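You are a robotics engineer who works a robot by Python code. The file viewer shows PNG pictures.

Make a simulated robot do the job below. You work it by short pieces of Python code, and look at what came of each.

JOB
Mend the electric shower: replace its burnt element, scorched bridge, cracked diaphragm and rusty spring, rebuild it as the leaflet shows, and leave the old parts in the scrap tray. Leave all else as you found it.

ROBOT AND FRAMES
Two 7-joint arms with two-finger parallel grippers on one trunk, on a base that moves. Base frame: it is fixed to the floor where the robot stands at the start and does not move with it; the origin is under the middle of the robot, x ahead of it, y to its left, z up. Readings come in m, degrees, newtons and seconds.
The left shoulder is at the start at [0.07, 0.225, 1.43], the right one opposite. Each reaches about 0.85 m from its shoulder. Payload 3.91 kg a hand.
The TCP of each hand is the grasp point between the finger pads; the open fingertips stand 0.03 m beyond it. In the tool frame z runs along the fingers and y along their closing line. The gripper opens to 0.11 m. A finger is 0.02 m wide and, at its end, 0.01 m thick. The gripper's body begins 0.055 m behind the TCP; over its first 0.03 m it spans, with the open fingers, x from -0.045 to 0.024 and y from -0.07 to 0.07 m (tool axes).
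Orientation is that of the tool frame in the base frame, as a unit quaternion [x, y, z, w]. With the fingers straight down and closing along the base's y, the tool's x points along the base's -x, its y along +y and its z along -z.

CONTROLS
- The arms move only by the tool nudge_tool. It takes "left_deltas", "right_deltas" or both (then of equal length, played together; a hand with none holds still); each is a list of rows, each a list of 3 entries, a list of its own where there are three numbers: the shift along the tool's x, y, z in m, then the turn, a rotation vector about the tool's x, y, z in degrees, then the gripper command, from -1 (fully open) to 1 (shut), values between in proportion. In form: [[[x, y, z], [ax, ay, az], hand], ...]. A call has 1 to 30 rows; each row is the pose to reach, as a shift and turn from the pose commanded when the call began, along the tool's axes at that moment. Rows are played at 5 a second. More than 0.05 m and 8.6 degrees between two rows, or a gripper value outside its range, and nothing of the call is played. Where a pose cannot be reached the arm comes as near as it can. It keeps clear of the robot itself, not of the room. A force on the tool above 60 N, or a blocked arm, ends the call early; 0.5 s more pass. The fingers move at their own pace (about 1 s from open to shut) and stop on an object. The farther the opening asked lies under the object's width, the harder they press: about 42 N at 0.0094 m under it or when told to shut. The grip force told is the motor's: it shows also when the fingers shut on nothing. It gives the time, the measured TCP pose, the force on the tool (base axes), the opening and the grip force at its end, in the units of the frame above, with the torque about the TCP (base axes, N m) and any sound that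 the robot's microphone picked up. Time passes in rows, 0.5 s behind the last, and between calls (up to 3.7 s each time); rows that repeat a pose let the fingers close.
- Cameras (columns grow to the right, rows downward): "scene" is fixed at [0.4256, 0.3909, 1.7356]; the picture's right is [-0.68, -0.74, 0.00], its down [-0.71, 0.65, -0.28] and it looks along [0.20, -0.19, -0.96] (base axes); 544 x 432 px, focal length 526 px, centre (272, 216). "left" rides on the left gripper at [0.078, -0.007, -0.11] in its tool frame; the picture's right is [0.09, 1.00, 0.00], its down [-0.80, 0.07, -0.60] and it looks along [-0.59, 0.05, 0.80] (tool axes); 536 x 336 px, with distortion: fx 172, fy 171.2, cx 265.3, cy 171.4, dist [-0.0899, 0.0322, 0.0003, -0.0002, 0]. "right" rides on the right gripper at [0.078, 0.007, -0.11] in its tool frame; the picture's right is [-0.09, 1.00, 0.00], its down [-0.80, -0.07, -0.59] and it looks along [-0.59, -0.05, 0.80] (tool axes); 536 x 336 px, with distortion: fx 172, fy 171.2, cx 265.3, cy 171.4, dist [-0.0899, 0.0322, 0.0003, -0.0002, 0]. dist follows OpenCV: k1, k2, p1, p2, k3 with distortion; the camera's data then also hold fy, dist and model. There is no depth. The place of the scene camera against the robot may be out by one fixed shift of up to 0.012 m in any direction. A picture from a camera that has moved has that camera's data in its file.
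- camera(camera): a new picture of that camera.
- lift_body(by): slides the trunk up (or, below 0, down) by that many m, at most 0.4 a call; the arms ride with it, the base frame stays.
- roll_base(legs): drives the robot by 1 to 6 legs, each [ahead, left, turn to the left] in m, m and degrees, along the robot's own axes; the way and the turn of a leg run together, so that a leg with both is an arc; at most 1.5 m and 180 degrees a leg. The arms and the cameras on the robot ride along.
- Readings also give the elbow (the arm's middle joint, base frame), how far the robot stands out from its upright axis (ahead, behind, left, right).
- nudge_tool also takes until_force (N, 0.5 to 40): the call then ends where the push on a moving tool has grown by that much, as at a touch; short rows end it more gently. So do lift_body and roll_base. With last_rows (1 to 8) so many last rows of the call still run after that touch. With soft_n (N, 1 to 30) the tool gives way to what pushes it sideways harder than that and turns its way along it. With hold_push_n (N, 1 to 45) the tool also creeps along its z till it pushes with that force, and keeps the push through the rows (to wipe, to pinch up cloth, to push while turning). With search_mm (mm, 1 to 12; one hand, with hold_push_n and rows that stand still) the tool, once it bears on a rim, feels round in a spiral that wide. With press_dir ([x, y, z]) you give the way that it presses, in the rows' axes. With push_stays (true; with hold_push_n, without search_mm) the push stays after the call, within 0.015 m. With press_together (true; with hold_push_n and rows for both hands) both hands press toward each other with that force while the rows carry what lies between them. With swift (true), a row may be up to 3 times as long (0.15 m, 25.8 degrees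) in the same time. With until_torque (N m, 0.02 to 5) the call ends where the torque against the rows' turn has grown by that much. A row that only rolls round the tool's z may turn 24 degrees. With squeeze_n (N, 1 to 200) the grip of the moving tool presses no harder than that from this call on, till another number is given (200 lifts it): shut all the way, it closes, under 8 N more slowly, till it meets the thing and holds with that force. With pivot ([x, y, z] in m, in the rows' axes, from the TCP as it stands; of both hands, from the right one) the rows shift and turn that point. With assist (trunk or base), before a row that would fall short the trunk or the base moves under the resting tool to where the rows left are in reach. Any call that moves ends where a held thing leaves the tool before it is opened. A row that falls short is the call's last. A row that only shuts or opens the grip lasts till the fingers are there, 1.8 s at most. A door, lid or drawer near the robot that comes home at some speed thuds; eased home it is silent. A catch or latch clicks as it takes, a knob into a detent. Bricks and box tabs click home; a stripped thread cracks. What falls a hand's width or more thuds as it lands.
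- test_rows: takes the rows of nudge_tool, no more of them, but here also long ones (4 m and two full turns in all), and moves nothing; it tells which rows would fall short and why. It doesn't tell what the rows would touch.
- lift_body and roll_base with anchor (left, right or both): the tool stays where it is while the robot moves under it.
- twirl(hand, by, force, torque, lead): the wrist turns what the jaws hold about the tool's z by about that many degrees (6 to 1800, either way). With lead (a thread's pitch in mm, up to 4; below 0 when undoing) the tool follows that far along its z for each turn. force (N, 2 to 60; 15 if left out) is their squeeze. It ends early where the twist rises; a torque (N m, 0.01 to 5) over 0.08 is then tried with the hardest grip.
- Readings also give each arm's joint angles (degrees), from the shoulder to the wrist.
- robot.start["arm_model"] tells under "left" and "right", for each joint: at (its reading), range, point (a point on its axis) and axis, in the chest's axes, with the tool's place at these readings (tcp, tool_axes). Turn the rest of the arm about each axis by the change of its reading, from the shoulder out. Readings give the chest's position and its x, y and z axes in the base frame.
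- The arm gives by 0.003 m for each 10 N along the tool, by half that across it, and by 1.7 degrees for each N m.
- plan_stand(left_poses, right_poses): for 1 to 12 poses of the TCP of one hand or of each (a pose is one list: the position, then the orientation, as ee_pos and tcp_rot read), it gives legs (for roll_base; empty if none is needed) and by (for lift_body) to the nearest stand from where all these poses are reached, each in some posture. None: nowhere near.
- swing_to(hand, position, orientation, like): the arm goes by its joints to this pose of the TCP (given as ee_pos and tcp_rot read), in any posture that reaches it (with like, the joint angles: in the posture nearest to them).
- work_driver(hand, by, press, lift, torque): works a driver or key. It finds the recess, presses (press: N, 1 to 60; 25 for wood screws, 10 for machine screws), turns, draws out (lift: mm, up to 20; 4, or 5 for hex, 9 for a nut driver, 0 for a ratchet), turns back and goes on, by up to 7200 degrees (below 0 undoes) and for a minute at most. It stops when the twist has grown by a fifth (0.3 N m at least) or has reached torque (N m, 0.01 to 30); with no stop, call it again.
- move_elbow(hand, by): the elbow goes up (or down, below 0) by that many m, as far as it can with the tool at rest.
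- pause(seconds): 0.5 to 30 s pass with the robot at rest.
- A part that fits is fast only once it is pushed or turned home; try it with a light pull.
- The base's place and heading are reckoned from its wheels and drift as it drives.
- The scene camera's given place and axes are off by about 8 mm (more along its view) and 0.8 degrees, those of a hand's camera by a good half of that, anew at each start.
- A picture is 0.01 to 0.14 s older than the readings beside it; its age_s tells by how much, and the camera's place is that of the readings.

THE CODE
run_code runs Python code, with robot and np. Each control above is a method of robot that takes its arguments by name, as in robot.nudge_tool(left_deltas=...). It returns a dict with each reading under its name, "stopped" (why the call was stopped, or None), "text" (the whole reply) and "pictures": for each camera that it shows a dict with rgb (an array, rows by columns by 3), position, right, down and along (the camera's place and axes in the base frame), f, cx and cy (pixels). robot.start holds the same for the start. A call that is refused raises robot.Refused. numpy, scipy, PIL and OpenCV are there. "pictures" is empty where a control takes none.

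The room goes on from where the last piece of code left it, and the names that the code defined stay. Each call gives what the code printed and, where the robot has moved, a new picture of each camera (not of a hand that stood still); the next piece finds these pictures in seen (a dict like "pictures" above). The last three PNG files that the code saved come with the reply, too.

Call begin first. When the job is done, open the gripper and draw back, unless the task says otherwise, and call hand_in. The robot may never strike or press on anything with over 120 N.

Request:
begin()

```text
The code runs in /workdir/runs/start0.
time_s: 0.0
left_ee_pos: [0.4205, 0.3919, 1.0218]
left_tcp_rot: [0.0, 1.0, -0.001, -0.001]
left_force: [-0.2, -0.1, 0.7]
left_moment: [0.0, 0.0, -0.02]
left_grip_width: 0.1101
left_gripper_force: 0.0
left_joint angles: [0.9, 6.3, 18.4, 103.1, 20.1, -106.8, -37.8]
left_elbow: [0.0945, 0.2625, 1.131]
right_ee_pos: [0.3703, -0.0548, 1.057]
right_tcp_rot: [0.0, 1.0, -0.001, -0.001]
right_force: [0.0, -0.4, -0.8]
right_moment: [0.01, -0.03, 0.0]
right_grip_width: 0.1101
right_gripper_force: 0.1
right_joint angles: [-2.6, 2.1, -30.1, 115.8, 1.4, -112.4, 28.9]
right_elbow: [0.0738, -0.2267, 1.1279]
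trunk travel left (down, up): [-0.925, 0.015]
robot x, y, heading: [-0.0005, -0.001, -0.3]
stands out: [0.472, 0.265, 0.463, 0.295]
chest position: [0.0028, 0.0014, 1.4303]
chest axes: [[1.0, 0.0, -0.0026], [0.0, 1.0, -0.001], [0.0026, 0.001, 1.0]]
at 0 s; pictures: scene, right, left
```

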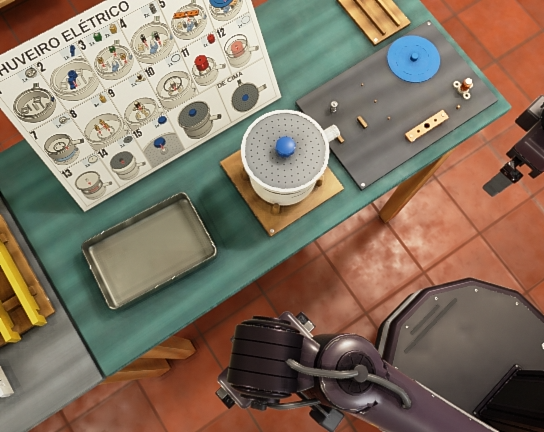

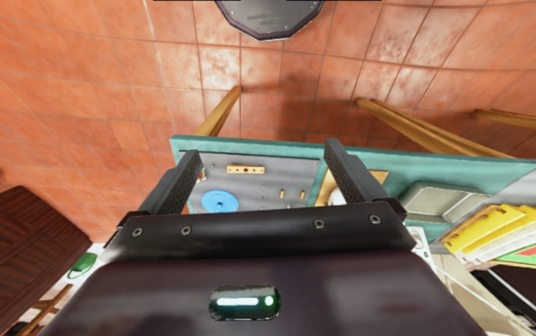

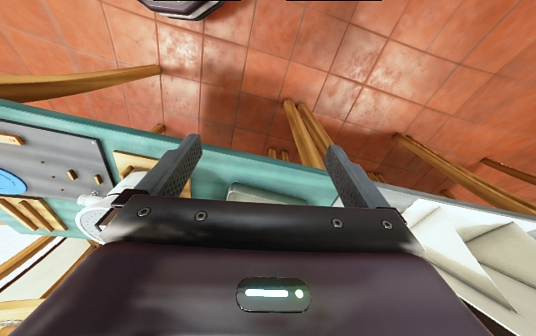

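```python
import os, json
from PIL import Image
print(os.getcwd())
s=robot.start
for k,v in s.items():
    if k!='pictures' and k!='text': print(k, v)
for c,p in s['pictures'].items():
    print(c,{k:(v if k!='rgb' else v.shape) for k,v in p.items()})
im=Image.fromarray(s['pictures']['scene']['rgb'])
im.crop((0,0,300,230)).resize((1500,1150),Image.LANCZOS).save('a.png')
im.crop((200,0,520,250)).resize((1440,1125),Image.LANCZOS).save('b.png')
```

```text
/workdir/runs/start0
stopped None
time_s 0.0
left_ee_pos [0.4205, 0.3919, 1.0218]
left_tcp_rot [0.0, 1.0, -0.001, -0.001]
left_force [-0.2, -0.1, 0.7]
left_moment [0.0, 0.0, -0.02]
left_grip_width 0.1101
left_gripper_force 0.0
left_joint angles [0.9, 6.3, 18.4, 103.1, 20.1, -106.8, -37.8]
left_elbow [0.0945, 0.2625, 1.131]
right_ee_pos [0.3703, -0.0548, 1.057]
right_tcp_rot [0.0, 1.0, -0.001, -0.001]
right_force [0.0, -0.4, -0.8]
right_moment [0.01, -0.03, 0.0]
right_grip_width 0.1101
right_gripper_force 0.1
right_joint angles [-2.6, 2.1, -30.1, 115.8, 1.4, -112.4, 28.9]
right_elbow [0.0738, -0.2267, 1.1279]
trunk travel left (down, up) [-0.925, 0.015]
robot x, y, heading [-0.0005, -0.001, -0.3]
stands out [0.472, 0.265, 0.463, 0.295]
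chest position [0.0028, 0.0014, 1.4303]
chest axes [[1.0, 0.0, -0.0026], [0.0, 1.0, -0.001], [0.0026, 0.001, 1.0]]
arm_model {'left': {'at': [0.91, 6.28, 18.36, 103.06, 20.09, -106.79, -37.85], 'range': [[-66.0, 170.0], [-23.0, 147.0], [-147.0, 147.0], [2.0, 144.0], [-84.0, 84.0], [-115.0, 115.0], [-172.0, 172.0]], 'point': [[0.0662, 0.1536, 0.0005], [0.0662, 0.2236, 0.0006], [0.0679, 0.2335, -0.0888], [0.0907, 0.2629, -0.2965], [0.3575, 0.3463, -0.2371], [0.4141, 0.3903, -0.2151], [0.4143, 0.3904, -0.2701]], 'axis': [[0.0, -1.0, -0.001], [0.9998, 0.0, 0.0185], [-0.0184, -0.1104, 0.9937], [0.3169, -0.9433, -0.0989], [-0.2322, -0.1783, 0.9562], [0.6136, -0.7897, 0.0018], [-0.0043, -0.0011, 1.0]], 'slides': [False, False, False, False, False, False, False], 'tcp': [0.4149, 0.3905, -0.4051], 'tool_axes': [[-1.0, 0.0, -0.0043], [0.0, 1.0, 0.0011], [0.0043, 0.0011, -1.0]]}, 'right': {'at': [-2.58, 2.14, -30.11, 115.77, 1.35, -112.39, 28.92], 'range': [[-66.0, 170.0], [-23.0, 147.0], [-147.0, 147.0], [2.0, 144.0], [-84.0, 84.0], [-115.0, 115.0], [-172.0, 172.0]], 'point': [[0.0662, -0.1564, 0.0002], [0.0662, -0.2264, 0.0001], [0.0624, -0.2297, -0.0897], [0.0708, -0.2273, -0.3005], [0.3044, -0.0905, -0.2093], [0.365, -0.0569, -0.1805], [0.3652, -0.0569, -0.2355]], 'axis': [[0.0, -1.0, -0.001], [-0.9991, 0.0, 0.0424], [-0.0423, -0.0363, -0.9984], [0.5025, -0.8645, 0.0102], [0.3373, 0.1852, -0.923], [0.4836, -0.8753, 0.0011], [0.0042, 0.0011, -1.0]], 'slides': [False, False, False, False, False, False, False], 'tcp': [0.3658, -0.0567, -0.3705], 'tool_axes': [[-1.0, 0.0, -0.0042], [0.0, 1.0, 0.0011], [0.0042, 0.0011, -1.0]]}}
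scene {'position': array([0.4256, 0.3909, 1.7356]), 'right': array([-0.6774, -0.7357,  0.    ]), 'down': array([-0.7067,  0.6507, -0.278 ]), 'along': array([ 0.2045, -0.1883, -0.9606]), 'f': 525.8, 'cx': 272.0, 'cy': 216.0, 'age_s': 0.124, 'rgb': (432, 544, 3)}
right {'position': array([ 0.2936, -0.0486,  1.1661]), 'right': array([ 8.630e-02,  9.962e-01, -7.000e-04]), 'down': array([ 0.8017, -0.0691,  0.5937]), 'along': array([ 0.5914, -0.0518, -0.8047]), 'f': 172.0, 'cx': 265.3, 'cy': 171.4, 'fy': 171.2, 'dist': array([-0.0899,  0.0322,  0.0003, -0.0002,  0.    ]), 'model': 'radial', 'age_s': 0.044, 'rgb': (336, 536, 3)}
left {'position': array([0.3423, 0.3863, 1.132 ]), 'right': array([-8.770e-02,  9.961e-01,  1.000e-04]), 'down': array([0.8008, 0.0704, 0.5948]), 'along': array([ 0.5925,  0.0523, -0.8039]), 'f': 172.0, 'cx': 265.3, 'cy': 171.4, 'fy': 171.2, 'dist': array([-0.0899,  0.0322,  0.0003, -0.0002,  0.    ]), 'model': 'radial', 'age_s': 0.053, 'rgb': (336, 536, 3)}
at 0 s; pictures: a.png, b.png
```

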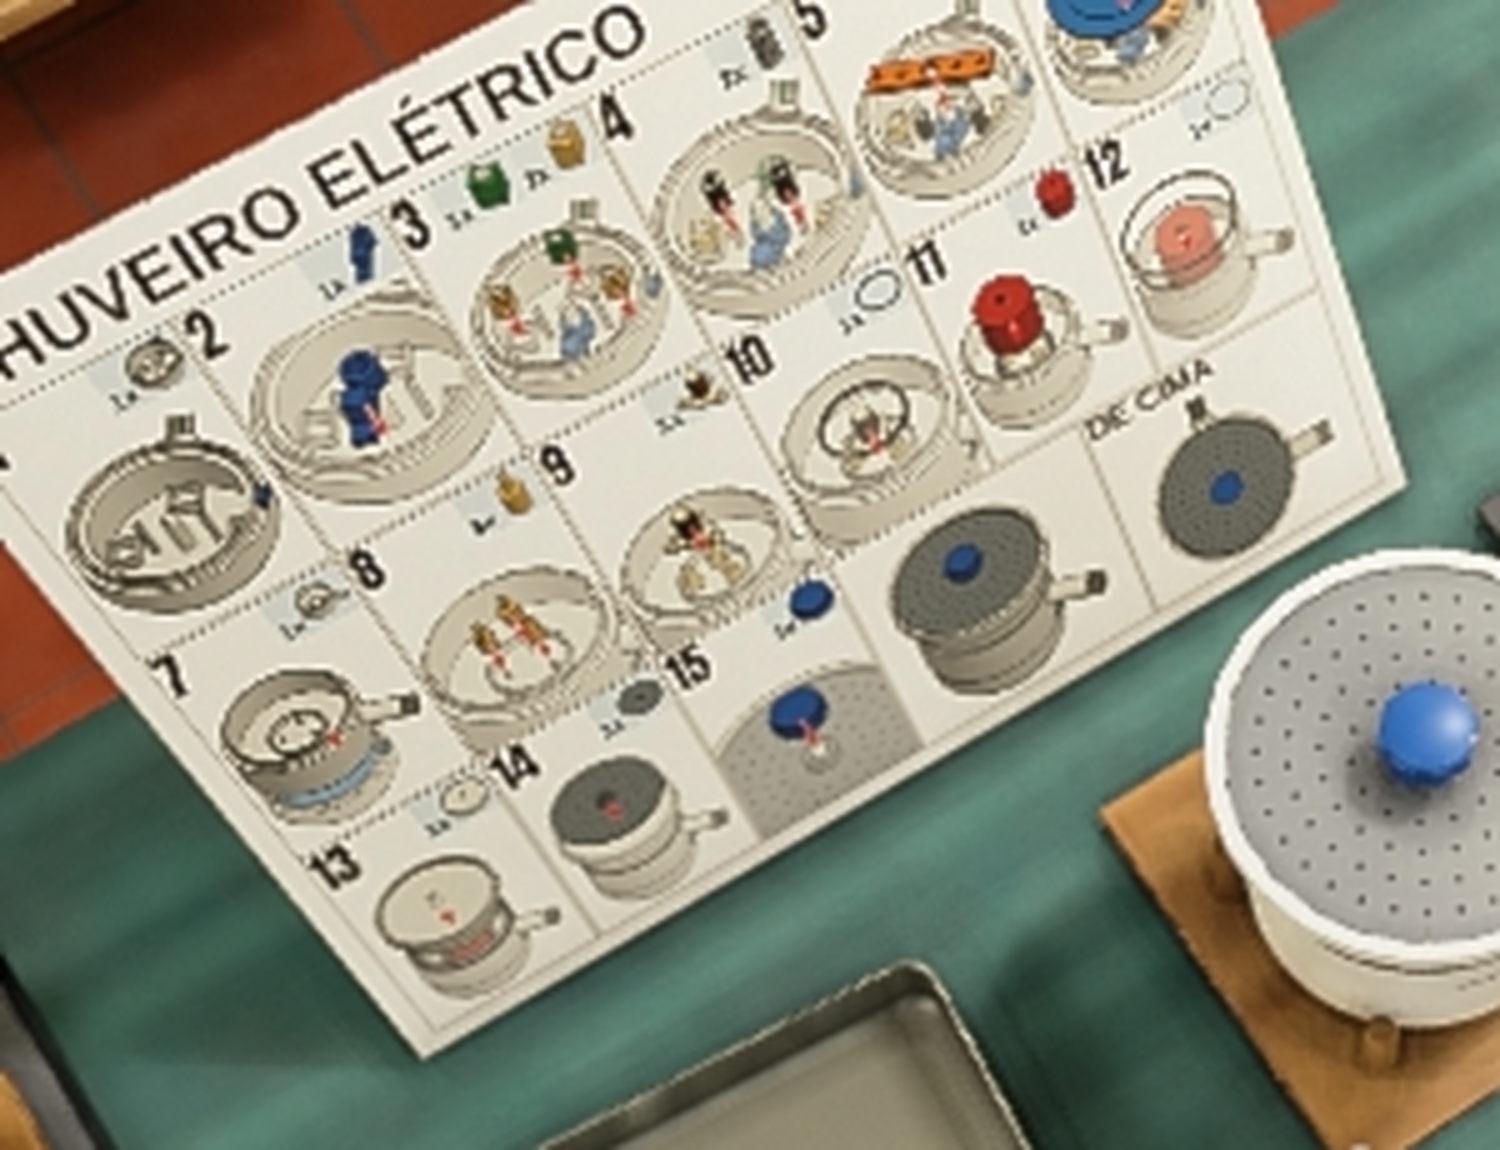

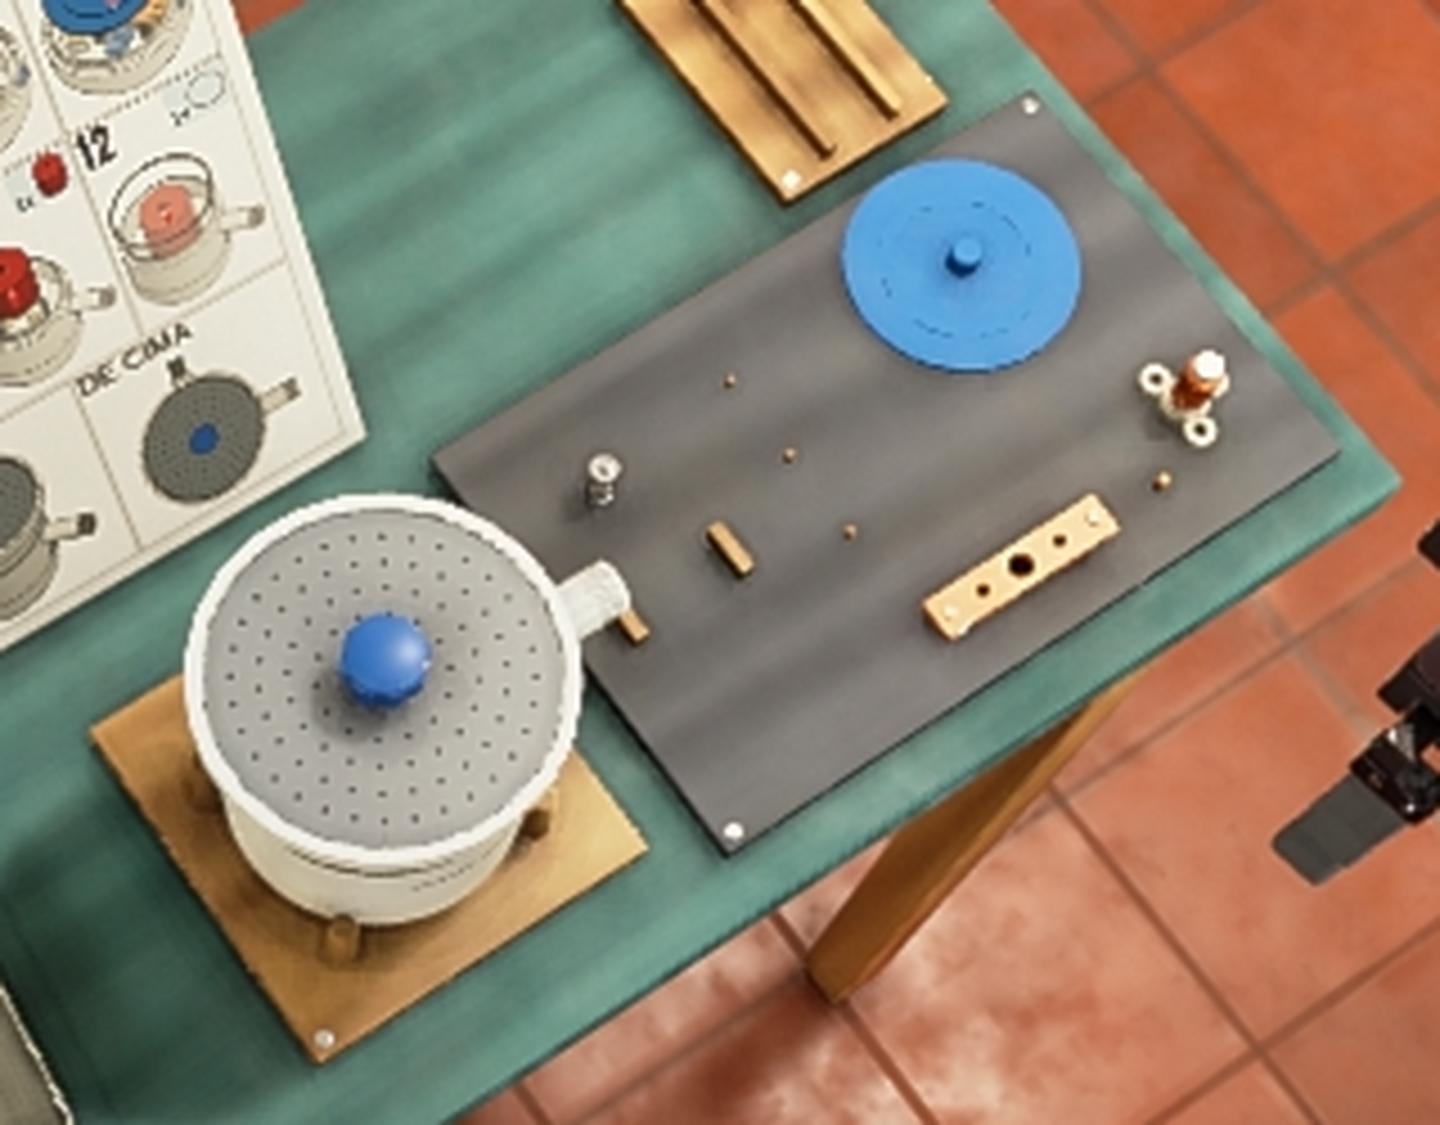

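```python
import cv2
lib=r'''
import numpy as np, cv2, time
from PIL import Image, ImageDraw
from scipy.spatial.transform import Rotation as Rot, Slerp
np.set_printoptions(precision=4,suppress=True,linewidth=150)
def Kd(p):
    K=np.array([[p['f'],0,p['cx']],[0,p.get('fy',p['f']),p['cy']],[0,0,1.]])
    d=np.array(p.get('dist',np.zeros(5)),float)
    return K,d
def Rc(p): return np.array([p['right'],p['down'],p['along']],float).T
def ray(p,uv):
    K,d=Kd(p)
    n=cv2.undistortPointsIter(np.array([[uv]],float),K,d,None,None,(3,50,1e-9))[0,0]
    v=Rc(p)@np.array([n[0],n[1],1.]); return np.array(p['position'],float),v/np.linalg.norm(v)
def onz(p,uv,z):
    o,v=ray(p,uv); return o+v*(z-o[2])/v[2]
def proj(p,P):
    P=np.atleast_2d(np.array(P,float)); K,d=Kd(p)
    c=(P-np.array(p['position']))@Rc(p)
    uv,_=cv2.projectPoints(c,np.zeros(3),np.zeros(3),K,d)
    return uv[:,0,:].squeeze()
def tri(*obs):
    A=np.zeros((3,3));b=np.zeros(3);rs=[]
    for p,uv in obs:
        o,v=ray(p,uv);M=np.eye(3)-np.outer(v,v);A+=M;b+=M@o;rs.append((o,M))
    X=np.linalg.solve(A,b)
    return X,[round(float(np.linalg.norm(M@(X-o))),4) for o,M in rs]
def crop(p,box,sc,fn,grid=0,marks=None):
    im=Image.fromarray(p['rgb'] if isinstance(p,dict) else p).crop(box)
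    im=im.resize((int(im.width*sc),int(im.height*sc)),Image.BICUBIC)
    d=ImageDraw.Draw(im)
    if grid:
        for x in range((box[0]//grid+1)*grid,box[2],grid):
            X=(x-box[0]+.5)*sc; d.line([(X,0),(X,8)],fill=(255,255,0)); d.text((X+2,8),str(x),fill=(255,255,0))
            for y in range((box[1]//grid+1)*grid,box[3],grid):
                Y=(y-box[1]+.5)*sc; d.line([(X-2,Y),(X+2,Y)],fill=(255,0,255)); d.line([(X,Y-2),(X,Y+2)],fill=(255,0,255))
        for y in range((box[1]//grid+1)*grid,box[3],grid):
            Y=(y-box[1]+.5)*sc; d.line([(0,Y),(8,Y)],fill=(255,255,0)); d.text((10,Y-5),str(y),fill=(255,255,0))
    if marks is not None:
        for u,v in np.atleast_2d(marks):
            X=(u-box[0]+.5)*sc;Y=(v-box[1]+.5)*sc; d.ellipse([X-1.5,Y-1.5,X+1.5,Y+1.5],fill=(0,255,0))
    if fn: im.save(fn)
    return im
'''
open('lib.py','w').write(lib); exec(lib)
P0=robot.start['pictures']
crop(P0['right'],(160,120,400,230),6,'a.png',10)
crop(P0['left'],(0,90,200,260),6,'b.png',10)
crop(P0['scene'],(280,0,520,200),6,'c.png',10)
```

```text
at 0 s; pictures: a.png, b.png, c.png
```

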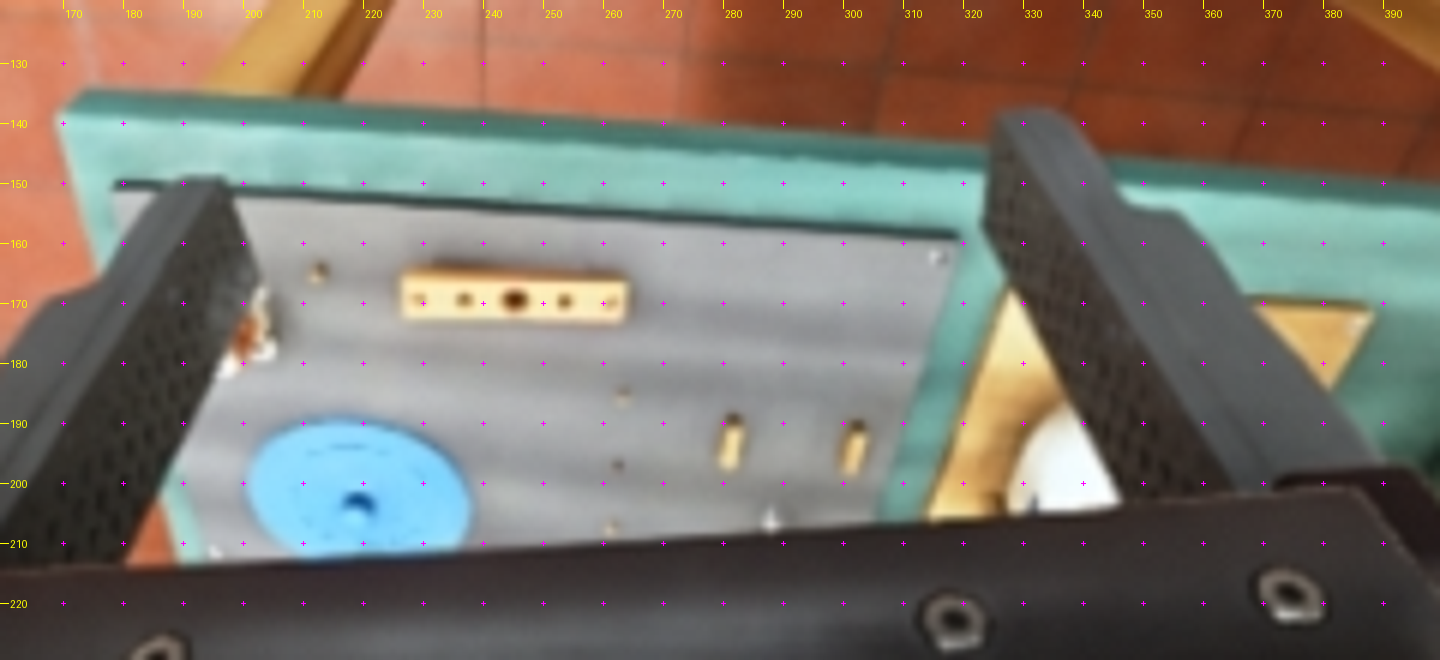

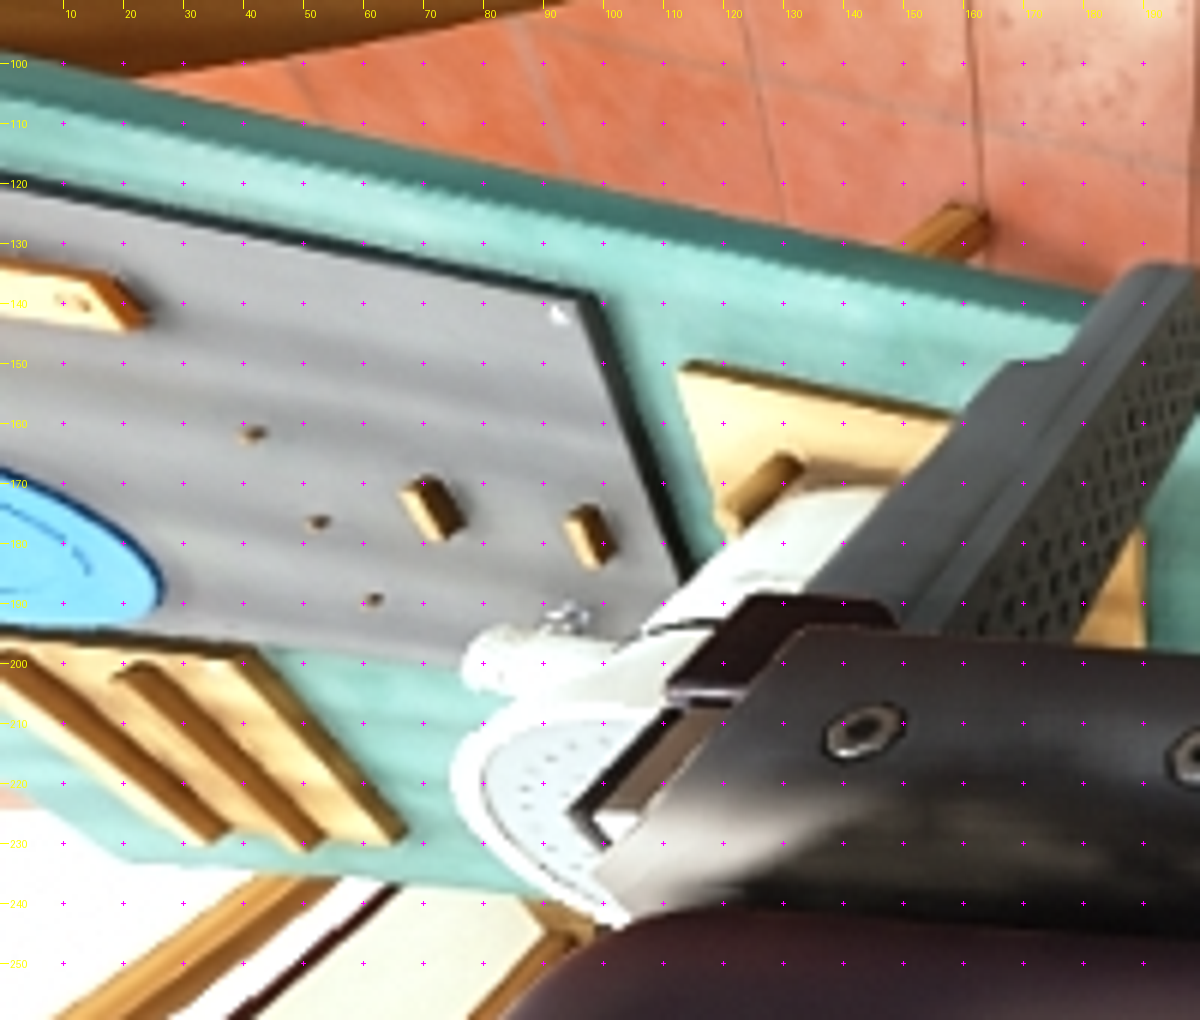

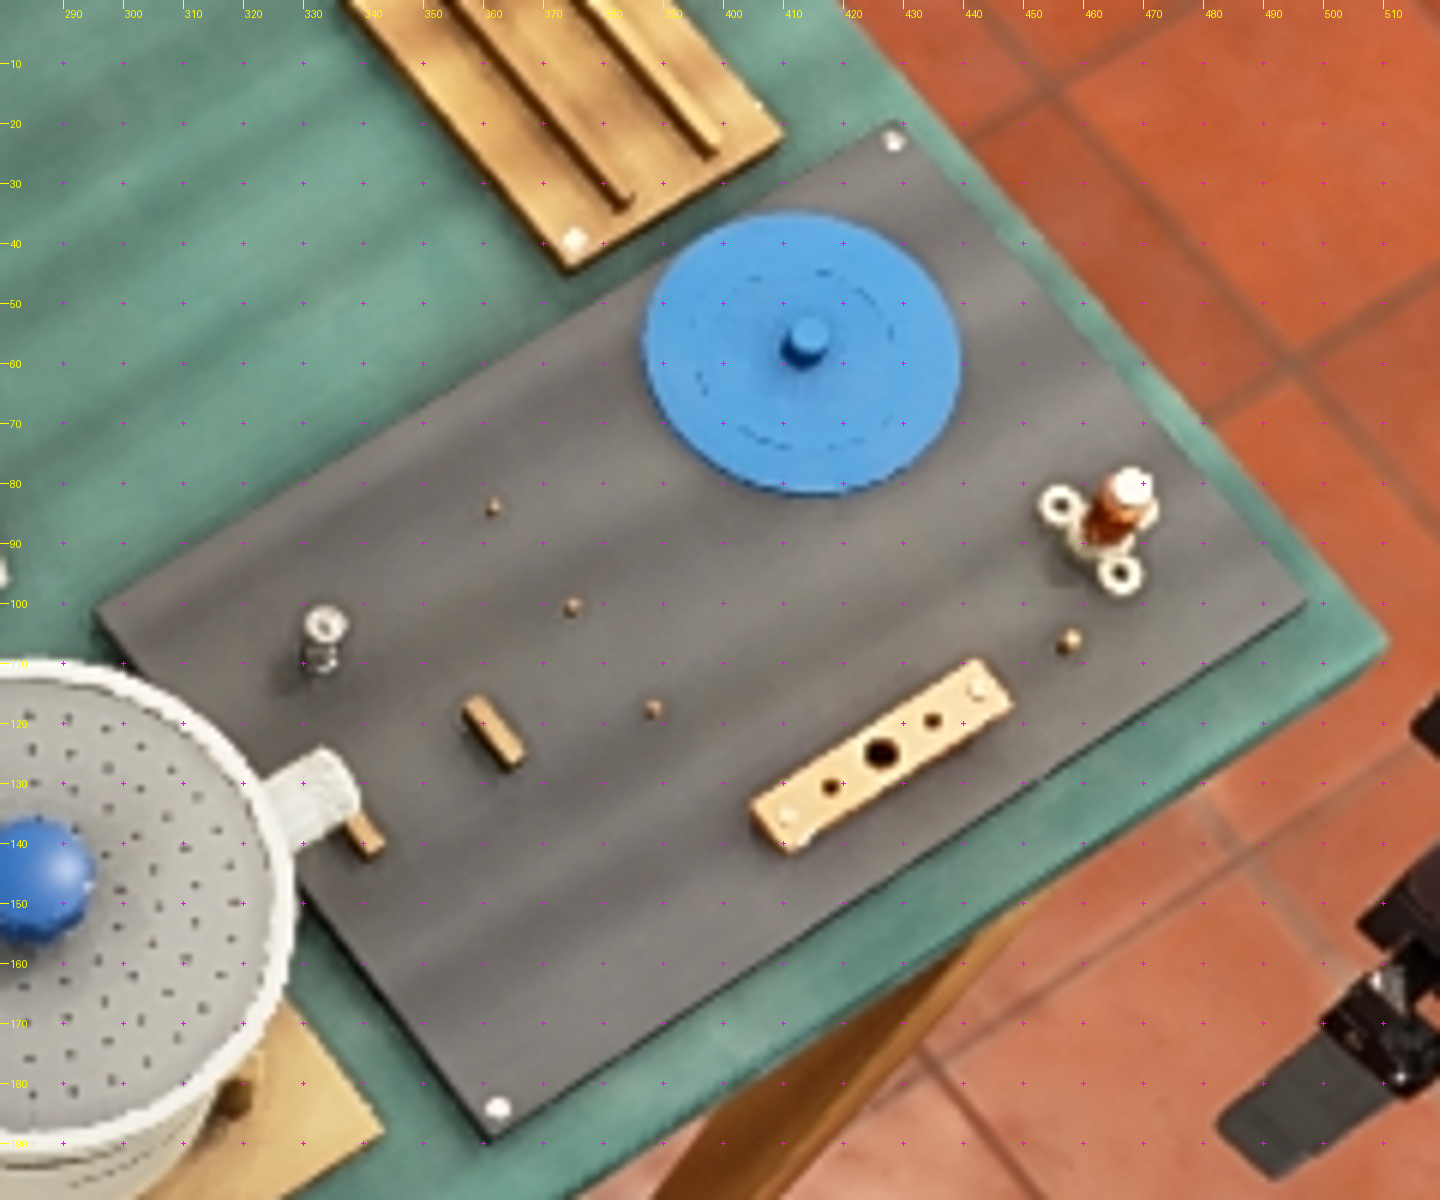

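```python
S,Rr,L=P0['scene'],P0['right'],P0['left']
print('screw',tri((S,(362.3,184)),(Rr,(315.7,162.3)),(L,(92.7,141.7))))
print('screw RL',tri((Rr,(315.7,162.3)),(L,(92.7,141.7))))
print('bridge',tri((S,(426.3,124.8)),(Rr,(245.2,169.4))))
print('peg1',tri((S,(388.3,117.5)),(Rr,(263.4,185.7)),(L,(41,161.8))))
print('corner',tri((S,(511,106)),(Rr,(169,139))))
print('diaph',tri((S,(414.3,55)),(Rr,(219,205))))
for n,uv,z in [('tray',(150,250),0.8),('leaf bl',(85,211),0.8),('leaf br',(281,97),0.8),('knob',(285,145),0.93),('tbl fl',(102,378),0.8)]:
    print(n,onz(S,uv,z))
```

```text
screw (array([0.5351, 0.0478, 0.8239]), [0.0171, 0.0076, 0.0134])
screw RL (array([0.5205, 0.0494, 0.8325]), [0.0016, 0.0016])
bridge (array([ 0.5525, -0.1286,  0.8067]), [0.0069, 0.0069])
peg1 (array([ 0.5956, -0.0843,  0.827 ]), [0.0171, 0.0068, 0.0153])
corner (array([ 0.4746, -0.3372,  0.7355]), [0.0016, 0.0016])
diaph (array([ 0.6767, -0.228 ,  0.8064]), [0.0031, 0.0031])
tray [0.7277 0.4143 0.8   ]
leaf bl [0.8672 0.4565 0.8   ]
leaf br [0.7934 0.028  0.8   ]
knob [0.6727 0.134  0.93  ]
tbl fl [0.6096 0.6145 0.8   ]
at 0 s; pictures: none, as the robot has not moved
```

```python
lib2=r'''
ST={'last':robot.start}
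G={'left':-1.0,'right':-1.0}
def upd(r):
    if 'left_ee_pos' in r: ST['last']=r
    return r
def pos(h): return np.array(ST['last'][h+'_ee_pos'],float)
def rot(h): return Rot.from_quat(ST['last'][h+'_tcp_rot'])
def gw(w): return float(np.clip(1-2*w/0.11,-1,1))
DOWN=Rot.from_quat([0,1,0,0])
def ori(yaw=0,pitch=0,roll=0):
    # yaw about base z; pitch>0 tips the fingers away from the camera side (forward at yaw 0)
    return Rot.from_euler('z',yaw,degrees=True)*Rot.from_euler('y',-pitch,degrees=True)*Rot.from_euler('x',roll,degrees=True)*DOWN
def ypr(h):
    e=(rot(h)*DOWN.inv()).as_euler('ZYX',degrees=True); return np.array([e[0],-e[1],e[2]])
def show(h,r=None):
    r=r or ST['last']
    print(h[0],'p',pos(h),'ypr',ypr(h).round(1),'F',r[h+'_force'],'M',r[h+'_moment'],'w',r[h+'_grip_width'],'gf',r[h+'_gripper_force'],'| stop:',r.get('stopped'))
def rows_to(h,p,R=None,g=None,step=0.04,astep=7.5,n=None):
    p0,R0=pos(h),rot(h)
    d=R0.inv().apply(np.array(p,float)-p0)
    rv=np.zeros(3) if R is None else (R0.inv()*R).as_rotvec(degrees=True)
    if n is None: n=int(max(1,np.ceil(np.linalg.norm(d)/step),np.ceil(np.linalg.norm(rv)/astep)))
    g=G[h] if g is None else g
    return [[(d*(i+1)/n).tolist(),(rv*(i+1)/n).tolist(),g] for i in range(n)]
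def extra(r):
    L=[l for l in r['text'].split('\n') if not any(l.startswith(k) for k in ('left_','right_','time_s','trunk','robot x','stands','chest'))]
    L=[l for l in L if l.strip()]
    if L: print('   >>',' / '.join(L))
def nudge(h,rows,quiet=False,**kw):
    r=upd(robot.nudge_tool(**{h+'_deltas':rows},**kw)); G[h]=rows[-1][2]
    extra(r)
    if not quiet: show(h)
    return r
def goto(h,p,R=None,g=None,step=0.04,astep=7.5,quiet=False,**kw):
    rows=rows_to(h,p,R,g,step,astep)
    while len(rows)>30:
        r=nudge(h,rows[:30],quiet=True,**kw)
        if r['stopped']: show(h); return r
        rows=rows_to(h,p,R,g,step,astep)
    return nudge(h,rows,quiet=quiet,**kw)
def rel(h,d,**kw): return goto(h,pos(h)+np.array(d,float),**kw)
def grip(h,w,n=2,**kw):
    g=gw(w); return nudge(h,[[[0,0,0],[0,0,0],g]]*n,**kw)
def cam(c):
    r=robot.camera(camera=c); return r['pictures'][c]
def test(h,p,R):
    r=robot.test_rows(**{h+'_deltas':rows_to(h,p,R,n=4)}); print(r['text']); return r
def joints(h): return ST['last'][h+'_joint angles']
'''
open('lib2.py','w').write(lib2); exec(lib2)
r=goto('right',[0.36,-0.15,1.15],ori(0))
print(r['text'])
r=goto('left',[0.38,0.39,1.15],ori(0))
r=upd(robot.roll_base(legs=[[0.18,0.08,0]])); print(r['text'])
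```

```text
>> right hand out of reach, approached as far as the arm can: row 1 (row 1: the arm would meet the robot's body; short by 0.033 m and 0.0 degrees) / right joints allow a turn about the tool's z of: [160.0, 0.0]
r p [ 0.3707 -0.0553  1.0572] ypr [-0.  -0.1 -0.1] F [-0.7, -0.6, -0.6] M [-0.01, -0.03, 0.02] w 0.1101 gf 0.0 | stop: None
time_s: 1.5
left_ee_pos: [0.4206, 0.3918, 1.0217]
left_tcp_rot: [0.0, 1.0, -0.001, -0.001]
left_force: [-0.4, -0.4, 0.0]
left_moment: [-0.04, 0.01, -0.01]
left_grip_width: 0.1101
left_gripper_force: 0.1
left_joint angles: [1.0, 6.3, 18.4, 103.0, 20.1, -106.8, -37.8]
left_elbow: [0.0945, 0.2625, 1.131]
right_ee_pos: [0.3707, -0.0553, 1.0572]
right_tcp_rot: [0.0, 1.0, -0.001, -0.001]
right_force: [-0.7, -0.6, -0.6]
right_moment: [-0.01, -0.03, 0.02]
right_grip_width: 0.1101
right_gripper_force: 0.0
right_joint angles: [-2.7, 2.2, -30.0, 116.0, 1.4, -112.5, 28.8]
right_elbow: [0.0763, -0.2278, 1.1306]
right hand out of reach, approached as far as the arm can: row 1 (row 1: the arm would meet the robot's body; short by 0.033 m and 0.0 degrees)
right joints allow a turn about the tool's z of: [160.0, 0.0]
trunk travel left (down, up): [-0.925, 0.015]
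robot x, y, heading: [-0.0005, -0.001, -0.3]
stands out: [0.473, 0.265, 0.463, 0.296]
chest position: [0.0028, 0.0015, 1.4303]
chest axes: [[1.0, 0.0, -0.0027], [0.0, 1.0, -0.001], [0.0027, 0.001, 1.0]]
   >> left hand out of reach, approached as far as the arm can: row 1 (row 1: the arm would meet the robot's body; short by 0.011 m and 0.0 degrees) / left joints allow a turn about the tool's z of: [170.0, 0.0]
l p [0.4135 0.393  1.0416] ypr [-0.2  0.  -0.3] F [0.7, 0.9, -1.1] M [-0.12, -0.1, -0.09] w 0.1101 gf 0.1 | stop: None
time_s: 4.9
left_ee_pos: [0.5908, 0.4711, 1.0432]
left_tcp_rot: [0.001, 1.0, -0.004, -0.001]
left_force: [0.8, 0.6, -1.6]
left_moment: [-0.19, 0.02, -0.12]
left_grip_width: 0.1101
left_gripper_force: 0.0
left_joint angles: [0.0, 10.7, 14.7, 106.1, 30.3, -111.5, -43.6]
left_elbow: [0.2661, 0.3645, 1.1379]
right_ee_pos: [0.5483, 0.0228, 1.0578]
right_tcp_rot: [0.0, 1.0, -0.001, -0.001]
right_force: [0.2, -0.7, -0.7]
right_moment: [0.03, 0.0, 0.02]
right_grip_width: 0.1101
right_gripper_force: 0.1
right_joint angles: [-2.7, 2.2, -30.0, 116.1, 1.4, -112.6, 28.8]
right_elbow: [0.2481, -0.1467, 1.1264]
trunk travel left (down, up): [-0.925, 0.015]
robot x, y, heading: [0.1765, 0.0762, 0.1]
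stands out: [0.467, 0.265, 0.463, 0.295]
chest position: [0.1814, 0.0794, 1.4291]
chest axes: [[1.0, 0.0006, -0.0033], [-0.0006, 1.0, -0.0014], [0.0033, 0.0014, 1.0]]
at 5 s; pictures: scene, right, left
```

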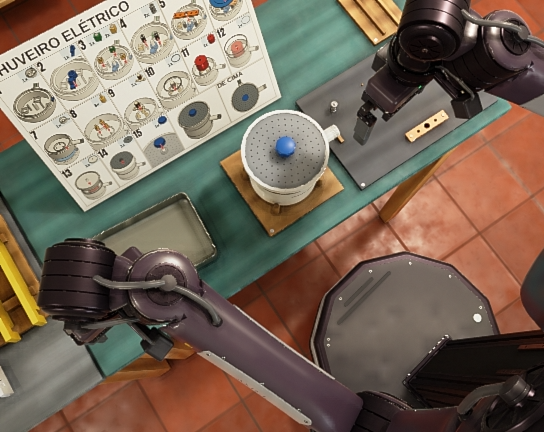

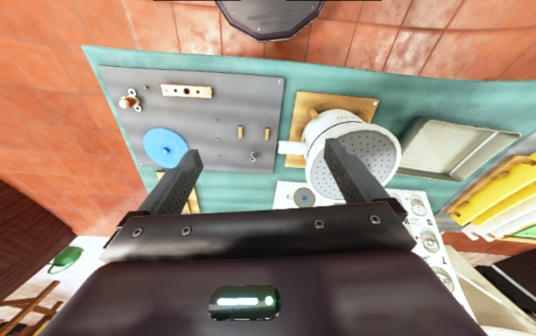

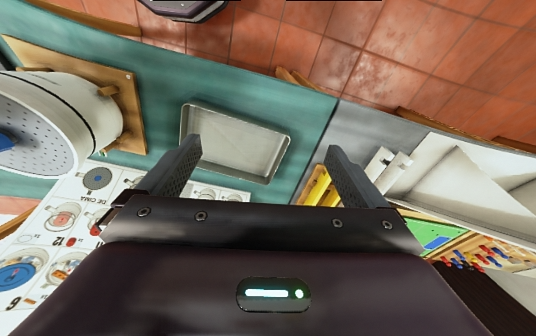

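```python
P1=dict(seen)
crop(P1['right'],(80,40,420,230),4.4,'a.png',20)
crop(P1['left'],(0,20,320,336),4,'b.png',20)
```

```text
at 5 s; pictures: a.png, b.png
```

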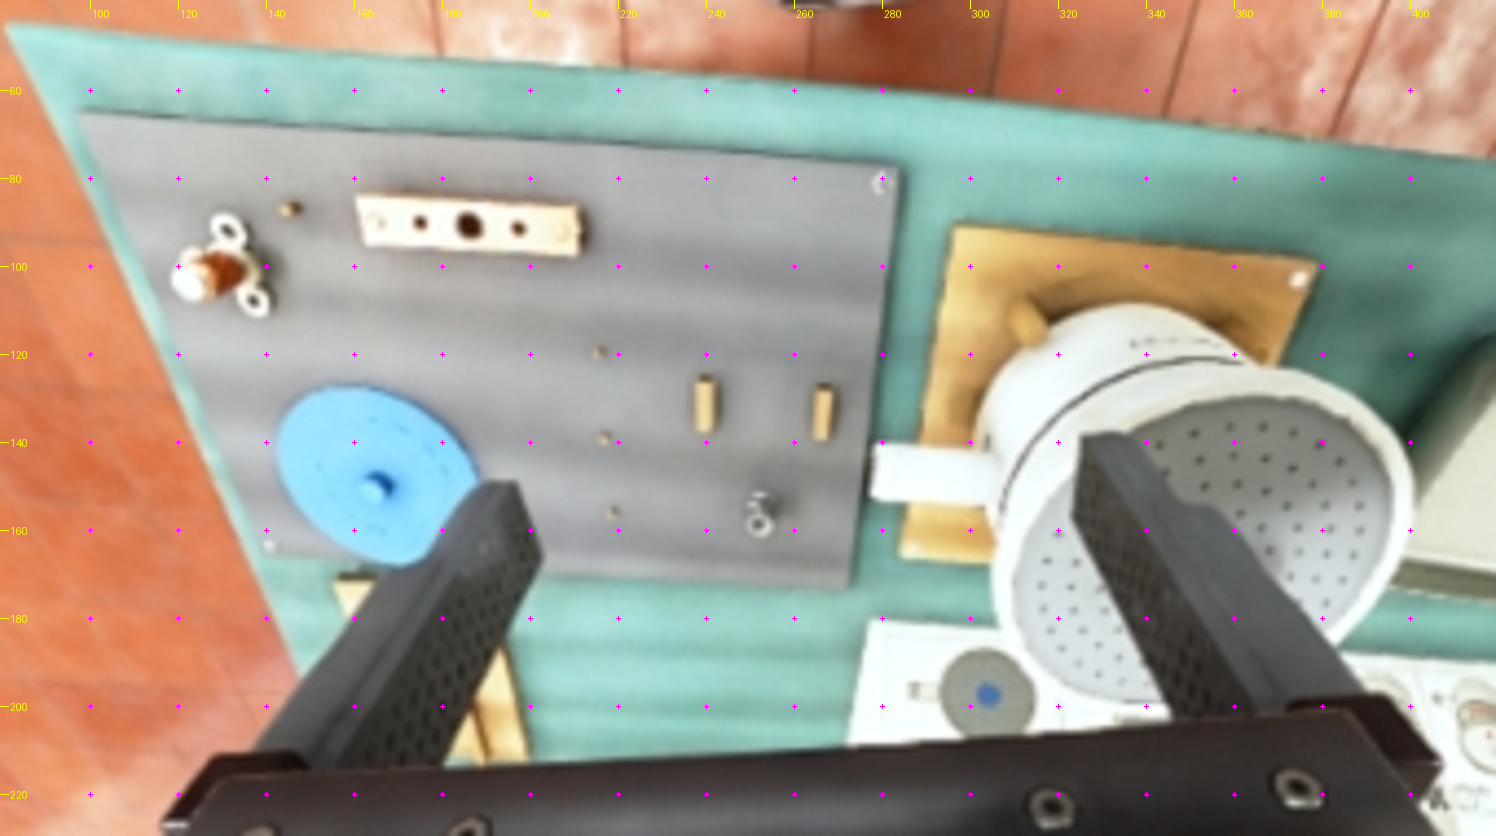

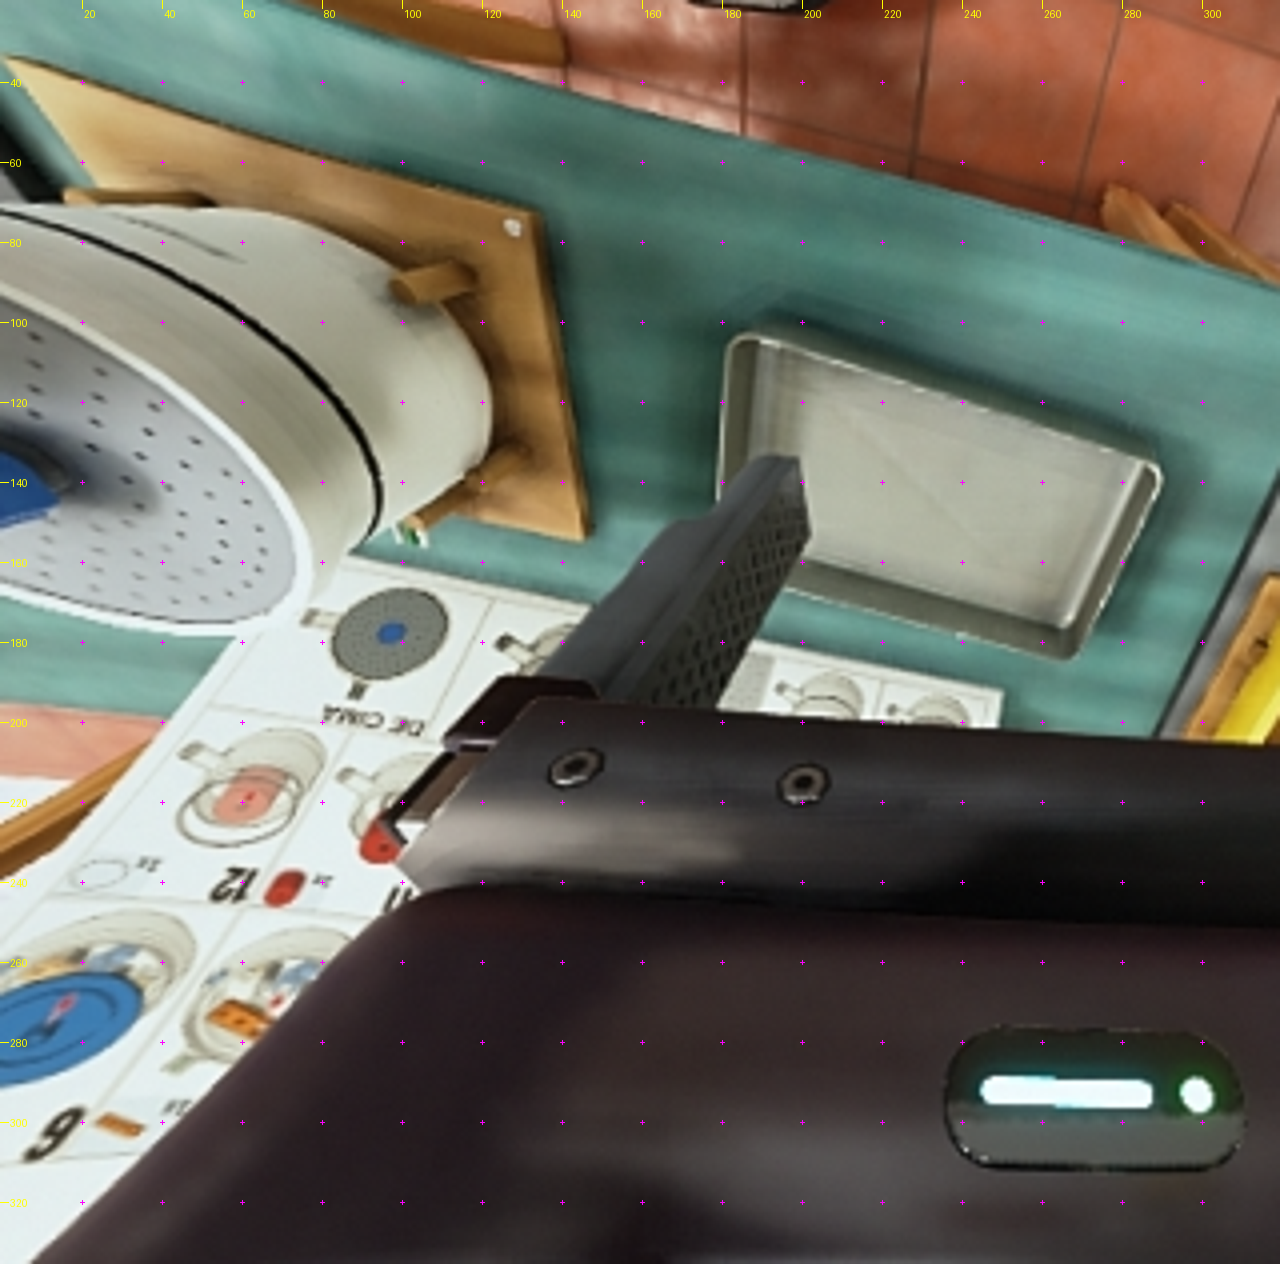

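```python
R1,L1=P1['right'],P1['left']
print('stand screw',tri((R1,(374.7,102.7)),(L1,(127.7,76.3))), onz(S,(272,230.7),0.835))
print('mat screw',tri((R1,(279.7,81)),(Rr,(315.7,162.3)),(L,(92.7,141.7))))
print('leaf decima',tri((R1,(304,197.3)),(L1,(97.3,177.7))),tri((R1,(304,197.3)),(L1,(97.3,177.7)),(S,(245.3,97.5))))
print('leaf12',tri((L1,(62,219)),(S,(237,47.5))))
print('leaf6',tri((L1,(13,273)),(S,(225,0))))
for z in (0.94,0.96,0.98,1.0):
    print(z,'rim R', onz(R1,(365,123),z),onz(R1,(401,156),z),onz(R1,(305,172),z),'L',onz(L1,(77,160),z),onz(L1,(40,178),z),onz(L1,(5,91),z))
    print('   S',onz(S,(241,151),z),onz(S,(329,151),z),onz(S,(285,109),z),onz(S,(285,192),z))
```

```text
stand screw (array([0.567 , 0.2314, 0.8349]), [0.0021, 0.0021]) [0.5974 0.2327 0.835 ]
mat screw (array([0.5198, 0.0501, 0.8331]), [0.001, 0.0021, 0.0014])
leaf decima (array([0.7784, 0.098 , 0.8648]), [0.0016, 0.0016]) (array([0.795 , 0.0977, 0.8594]), [0.0066, 0.0142, 0.0182])
leaf12 (array([0.8439, 0.0685, 0.9439]), [0.0149, 0.0149])
leaf6 (array([0.8799, 0.0575, 1.0252]), [0.0128, 0.0128])
0.94 rim R [0.5655 0.1612 0.94  ] [0.6258 0.2353 0.94  ] [0.6444 0.0801 0.94  ] L [0.6728 0.1811 0.94  ] [0.7166 0.0992 0.94  ] [0.5793 0.1654 0.94  ]
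   S [0.7106 0.1973 0.94  ] [0.6132 0.0916 0.94  ] [0.7174 0.0926 0.94  ] [0.6103 0.1927 0.94  ]
0.96 rim R [0.5571 0.1496 0.96  ] [0.6121 0.2173 0.96  ] [0.6291 0.0757 0.96  ] L [0.6577 0.2078 0.96  ] [0.6973 0.1336 0.96  ] [0.573  0.1936 0.96  ]
   S [0.7034 0.2022 0.96  ] [0.6085 0.0991 0.96  ] [0.7101 0.1001 0.96  ] [0.6056 0.1976 0.96  ]
0.98 rim R [0.5488 0.1381 0.98  ] [0.5985 0.1992 0.98  ] [0.6138 0.0712 0.98  ] L [0.6426 0.2346 0.98  ] [0.6781 0.1681 0.98  ] [0.5667 0.2218 0.98  ]
   S [0.6963 0.2071 0.98  ] [0.6038 0.1066 0.98  ] [0.7027 0.1076 0.98  ] [0.601  0.2026 0.98  ]
1.0 rim R [0.5404 0.1265 1.    ] [0.5848 0.1811 1.    ] [0.5985 0.0668 1.    ] L [0.6275 0.2613 1.    ] [0.6589 0.2025 1.    ] [0.5604 0.25   1.    ]
   S [0.6891 0.2119 1.    ] [0.5991 0.1141 1.    ] [0.6954 0.1151 1.    ] [0.5963 0.2076 1.    ]
at 5 s; pictures: none, as the robot has not moved
```

```python
r=goto('left',[0.68,0.40,1.10],ori(-8,55))
print(joints('left'))
p=cam('left'); LF1=p
im=crop(p,(0,0,536,230),2.8,None).rotate(180); im.save('a.png')
```

```text
>> left hand out of reach, approached as far as the arm can: row 5 (row 5: the arm would meet the robot's body; short by 0.018 m and 7.0 degrees) / left joints allow a turn about the tool's z of: [0.0, -270.0]
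l p [0.6338 0.4336 1.0727] ypr [-3.5 27.3 -1. ] F [-0.4, 0.2, -0.3] M [-0.01, 0.03, 0.01] w 0.1101 gf 0.0 | stop: None
[5.1, -9.6, 20.2, 114.2, 61.0, -91.9, -86.4]
at 8 s; pictures: scene, left, a.png
```

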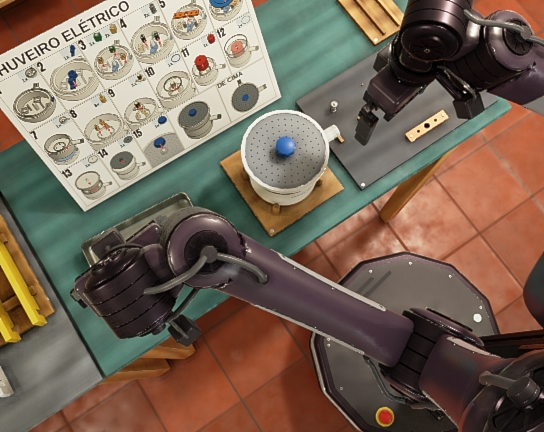

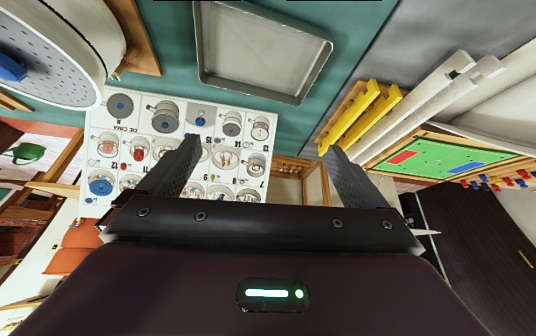

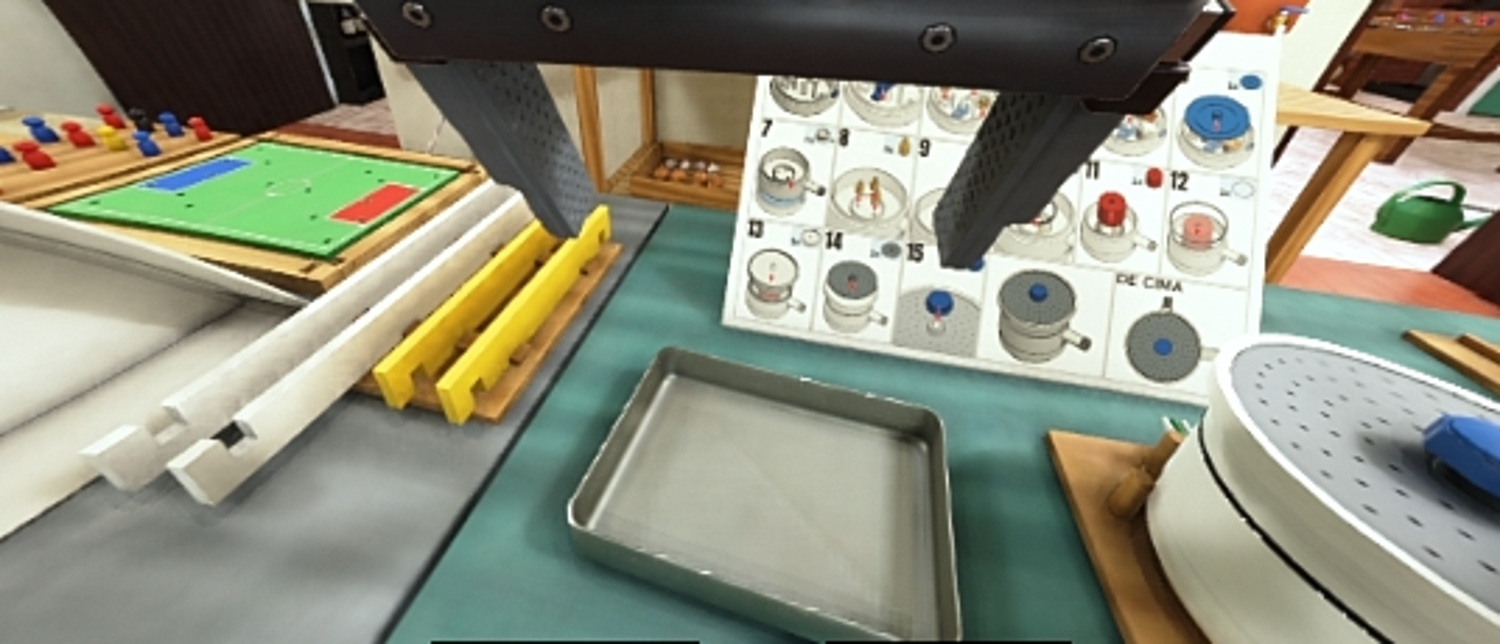

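```python
lib3=r'''
from scipy.optimize import least_squares
AM=robot.start['arm_model']
def fk(h,q,allp=False,chest=None):
    m=AM[h]; R=np.eye(3); t=np.zeros(3); pts=[]
    for i in range(7):
        a=np.array(m['axis'][i]);p=np.array(m['point'][i]); pts.append(R@p+t)
        Ri=Rot.from_rotvec(a/np.linalg.norm(a)*np.radians(q[i]-m['at'][i])).as_matrix()
        t=R@(p-Ri@p)+t; R=R@Ri
    C=np.array(ST['last']['chest axes']).T; c=np.array(ST['last']['chest position']) if chest is None else np.array(chest)
    P=C@(R@np.array(m['tcp'])+t)+c; T=Rot.from_matrix(C@R@np.array(m['tool_axes']).T)
    if allp: return P,T,np.array([C@x+c for x in pts])
    return P,T
def ik(h,p,R,q0=None,elbow_z=None,chest=None):
    m=AM[h]; rg=np.array(m['range']); q0=np.clip(np.array(joints(h) if q0 is None else q0,float),rg[:,0]+1,rg[:,1]-1)
    def f(q):
        P,T,pts=fk(h,q,True,chest)
        e=[*(P-p)*100,*((T*R.inv()).as_rotvec()*30),*((q-q0)*0.0005)]
        if elbow_z is not None: e.append((pts[3][2]-elbow_z)*5)
        return e
    s=least_squares(f,q0,bounds=(rg[:,0],rg[:,1]))
    P,T,pts=fk(h,s.x,True,chest)
    return s.x.round(1),round(float(np.linalg.norm(P-p)),4),round(float(np.degrees((T*R.inv()).magnitude())),1),pts[3]
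def elbow(h,by):
    r=upd(robot.move_elbow(hand=h,by=by)); extra(r); print(h,'elbow',r[h+'_elbow'],joints(h)); return r
'''
open('lib3.py','w').write(lib3); exec(lib3)
print(fk('left',joints('left'))[0],pos('left'))
print(tri((LF1,(120,105.5)),(R1,(304,197.3)),(L1,(97.3,177.7))))
print(tri((LF1,(109,147)),(L1,(62,219))))
print(tri((LF1,(100.5,186)),(L1,(13,273))))
print('bl',tri((LF1,(277,113.5)),(L1,(250,192.5))))
print(ST['last']['left_elbow'])
elbow('left',0.1)
```

```text
[0.6309 0.4326 1.0743] [0.6338 0.4336 1.0727]
(array([0.7769, 0.098 , 0.8635]), [0.004, 0.0036, 0.0005])
(array([0.8587, 0.0271, 0.9202]), [0.0021, 0.0021])
(array([ 0.925 , -0.0136,  1.0019]), [0.0003, 0.0003])
bl (array([0.8429, 0.4494, 0.8036]), [0.0018, 0.0018])
[0.2926, 0.261, 1.1359]
   >> left hand out of reach, approached as far as the arm can: row 1
left elbow [0.2926, 0.261, 1.1359] [5.1, -9.6, 20.2, 114.1, 61.0, -91.9, -86.5]
at 8 s; pictures: scene
```

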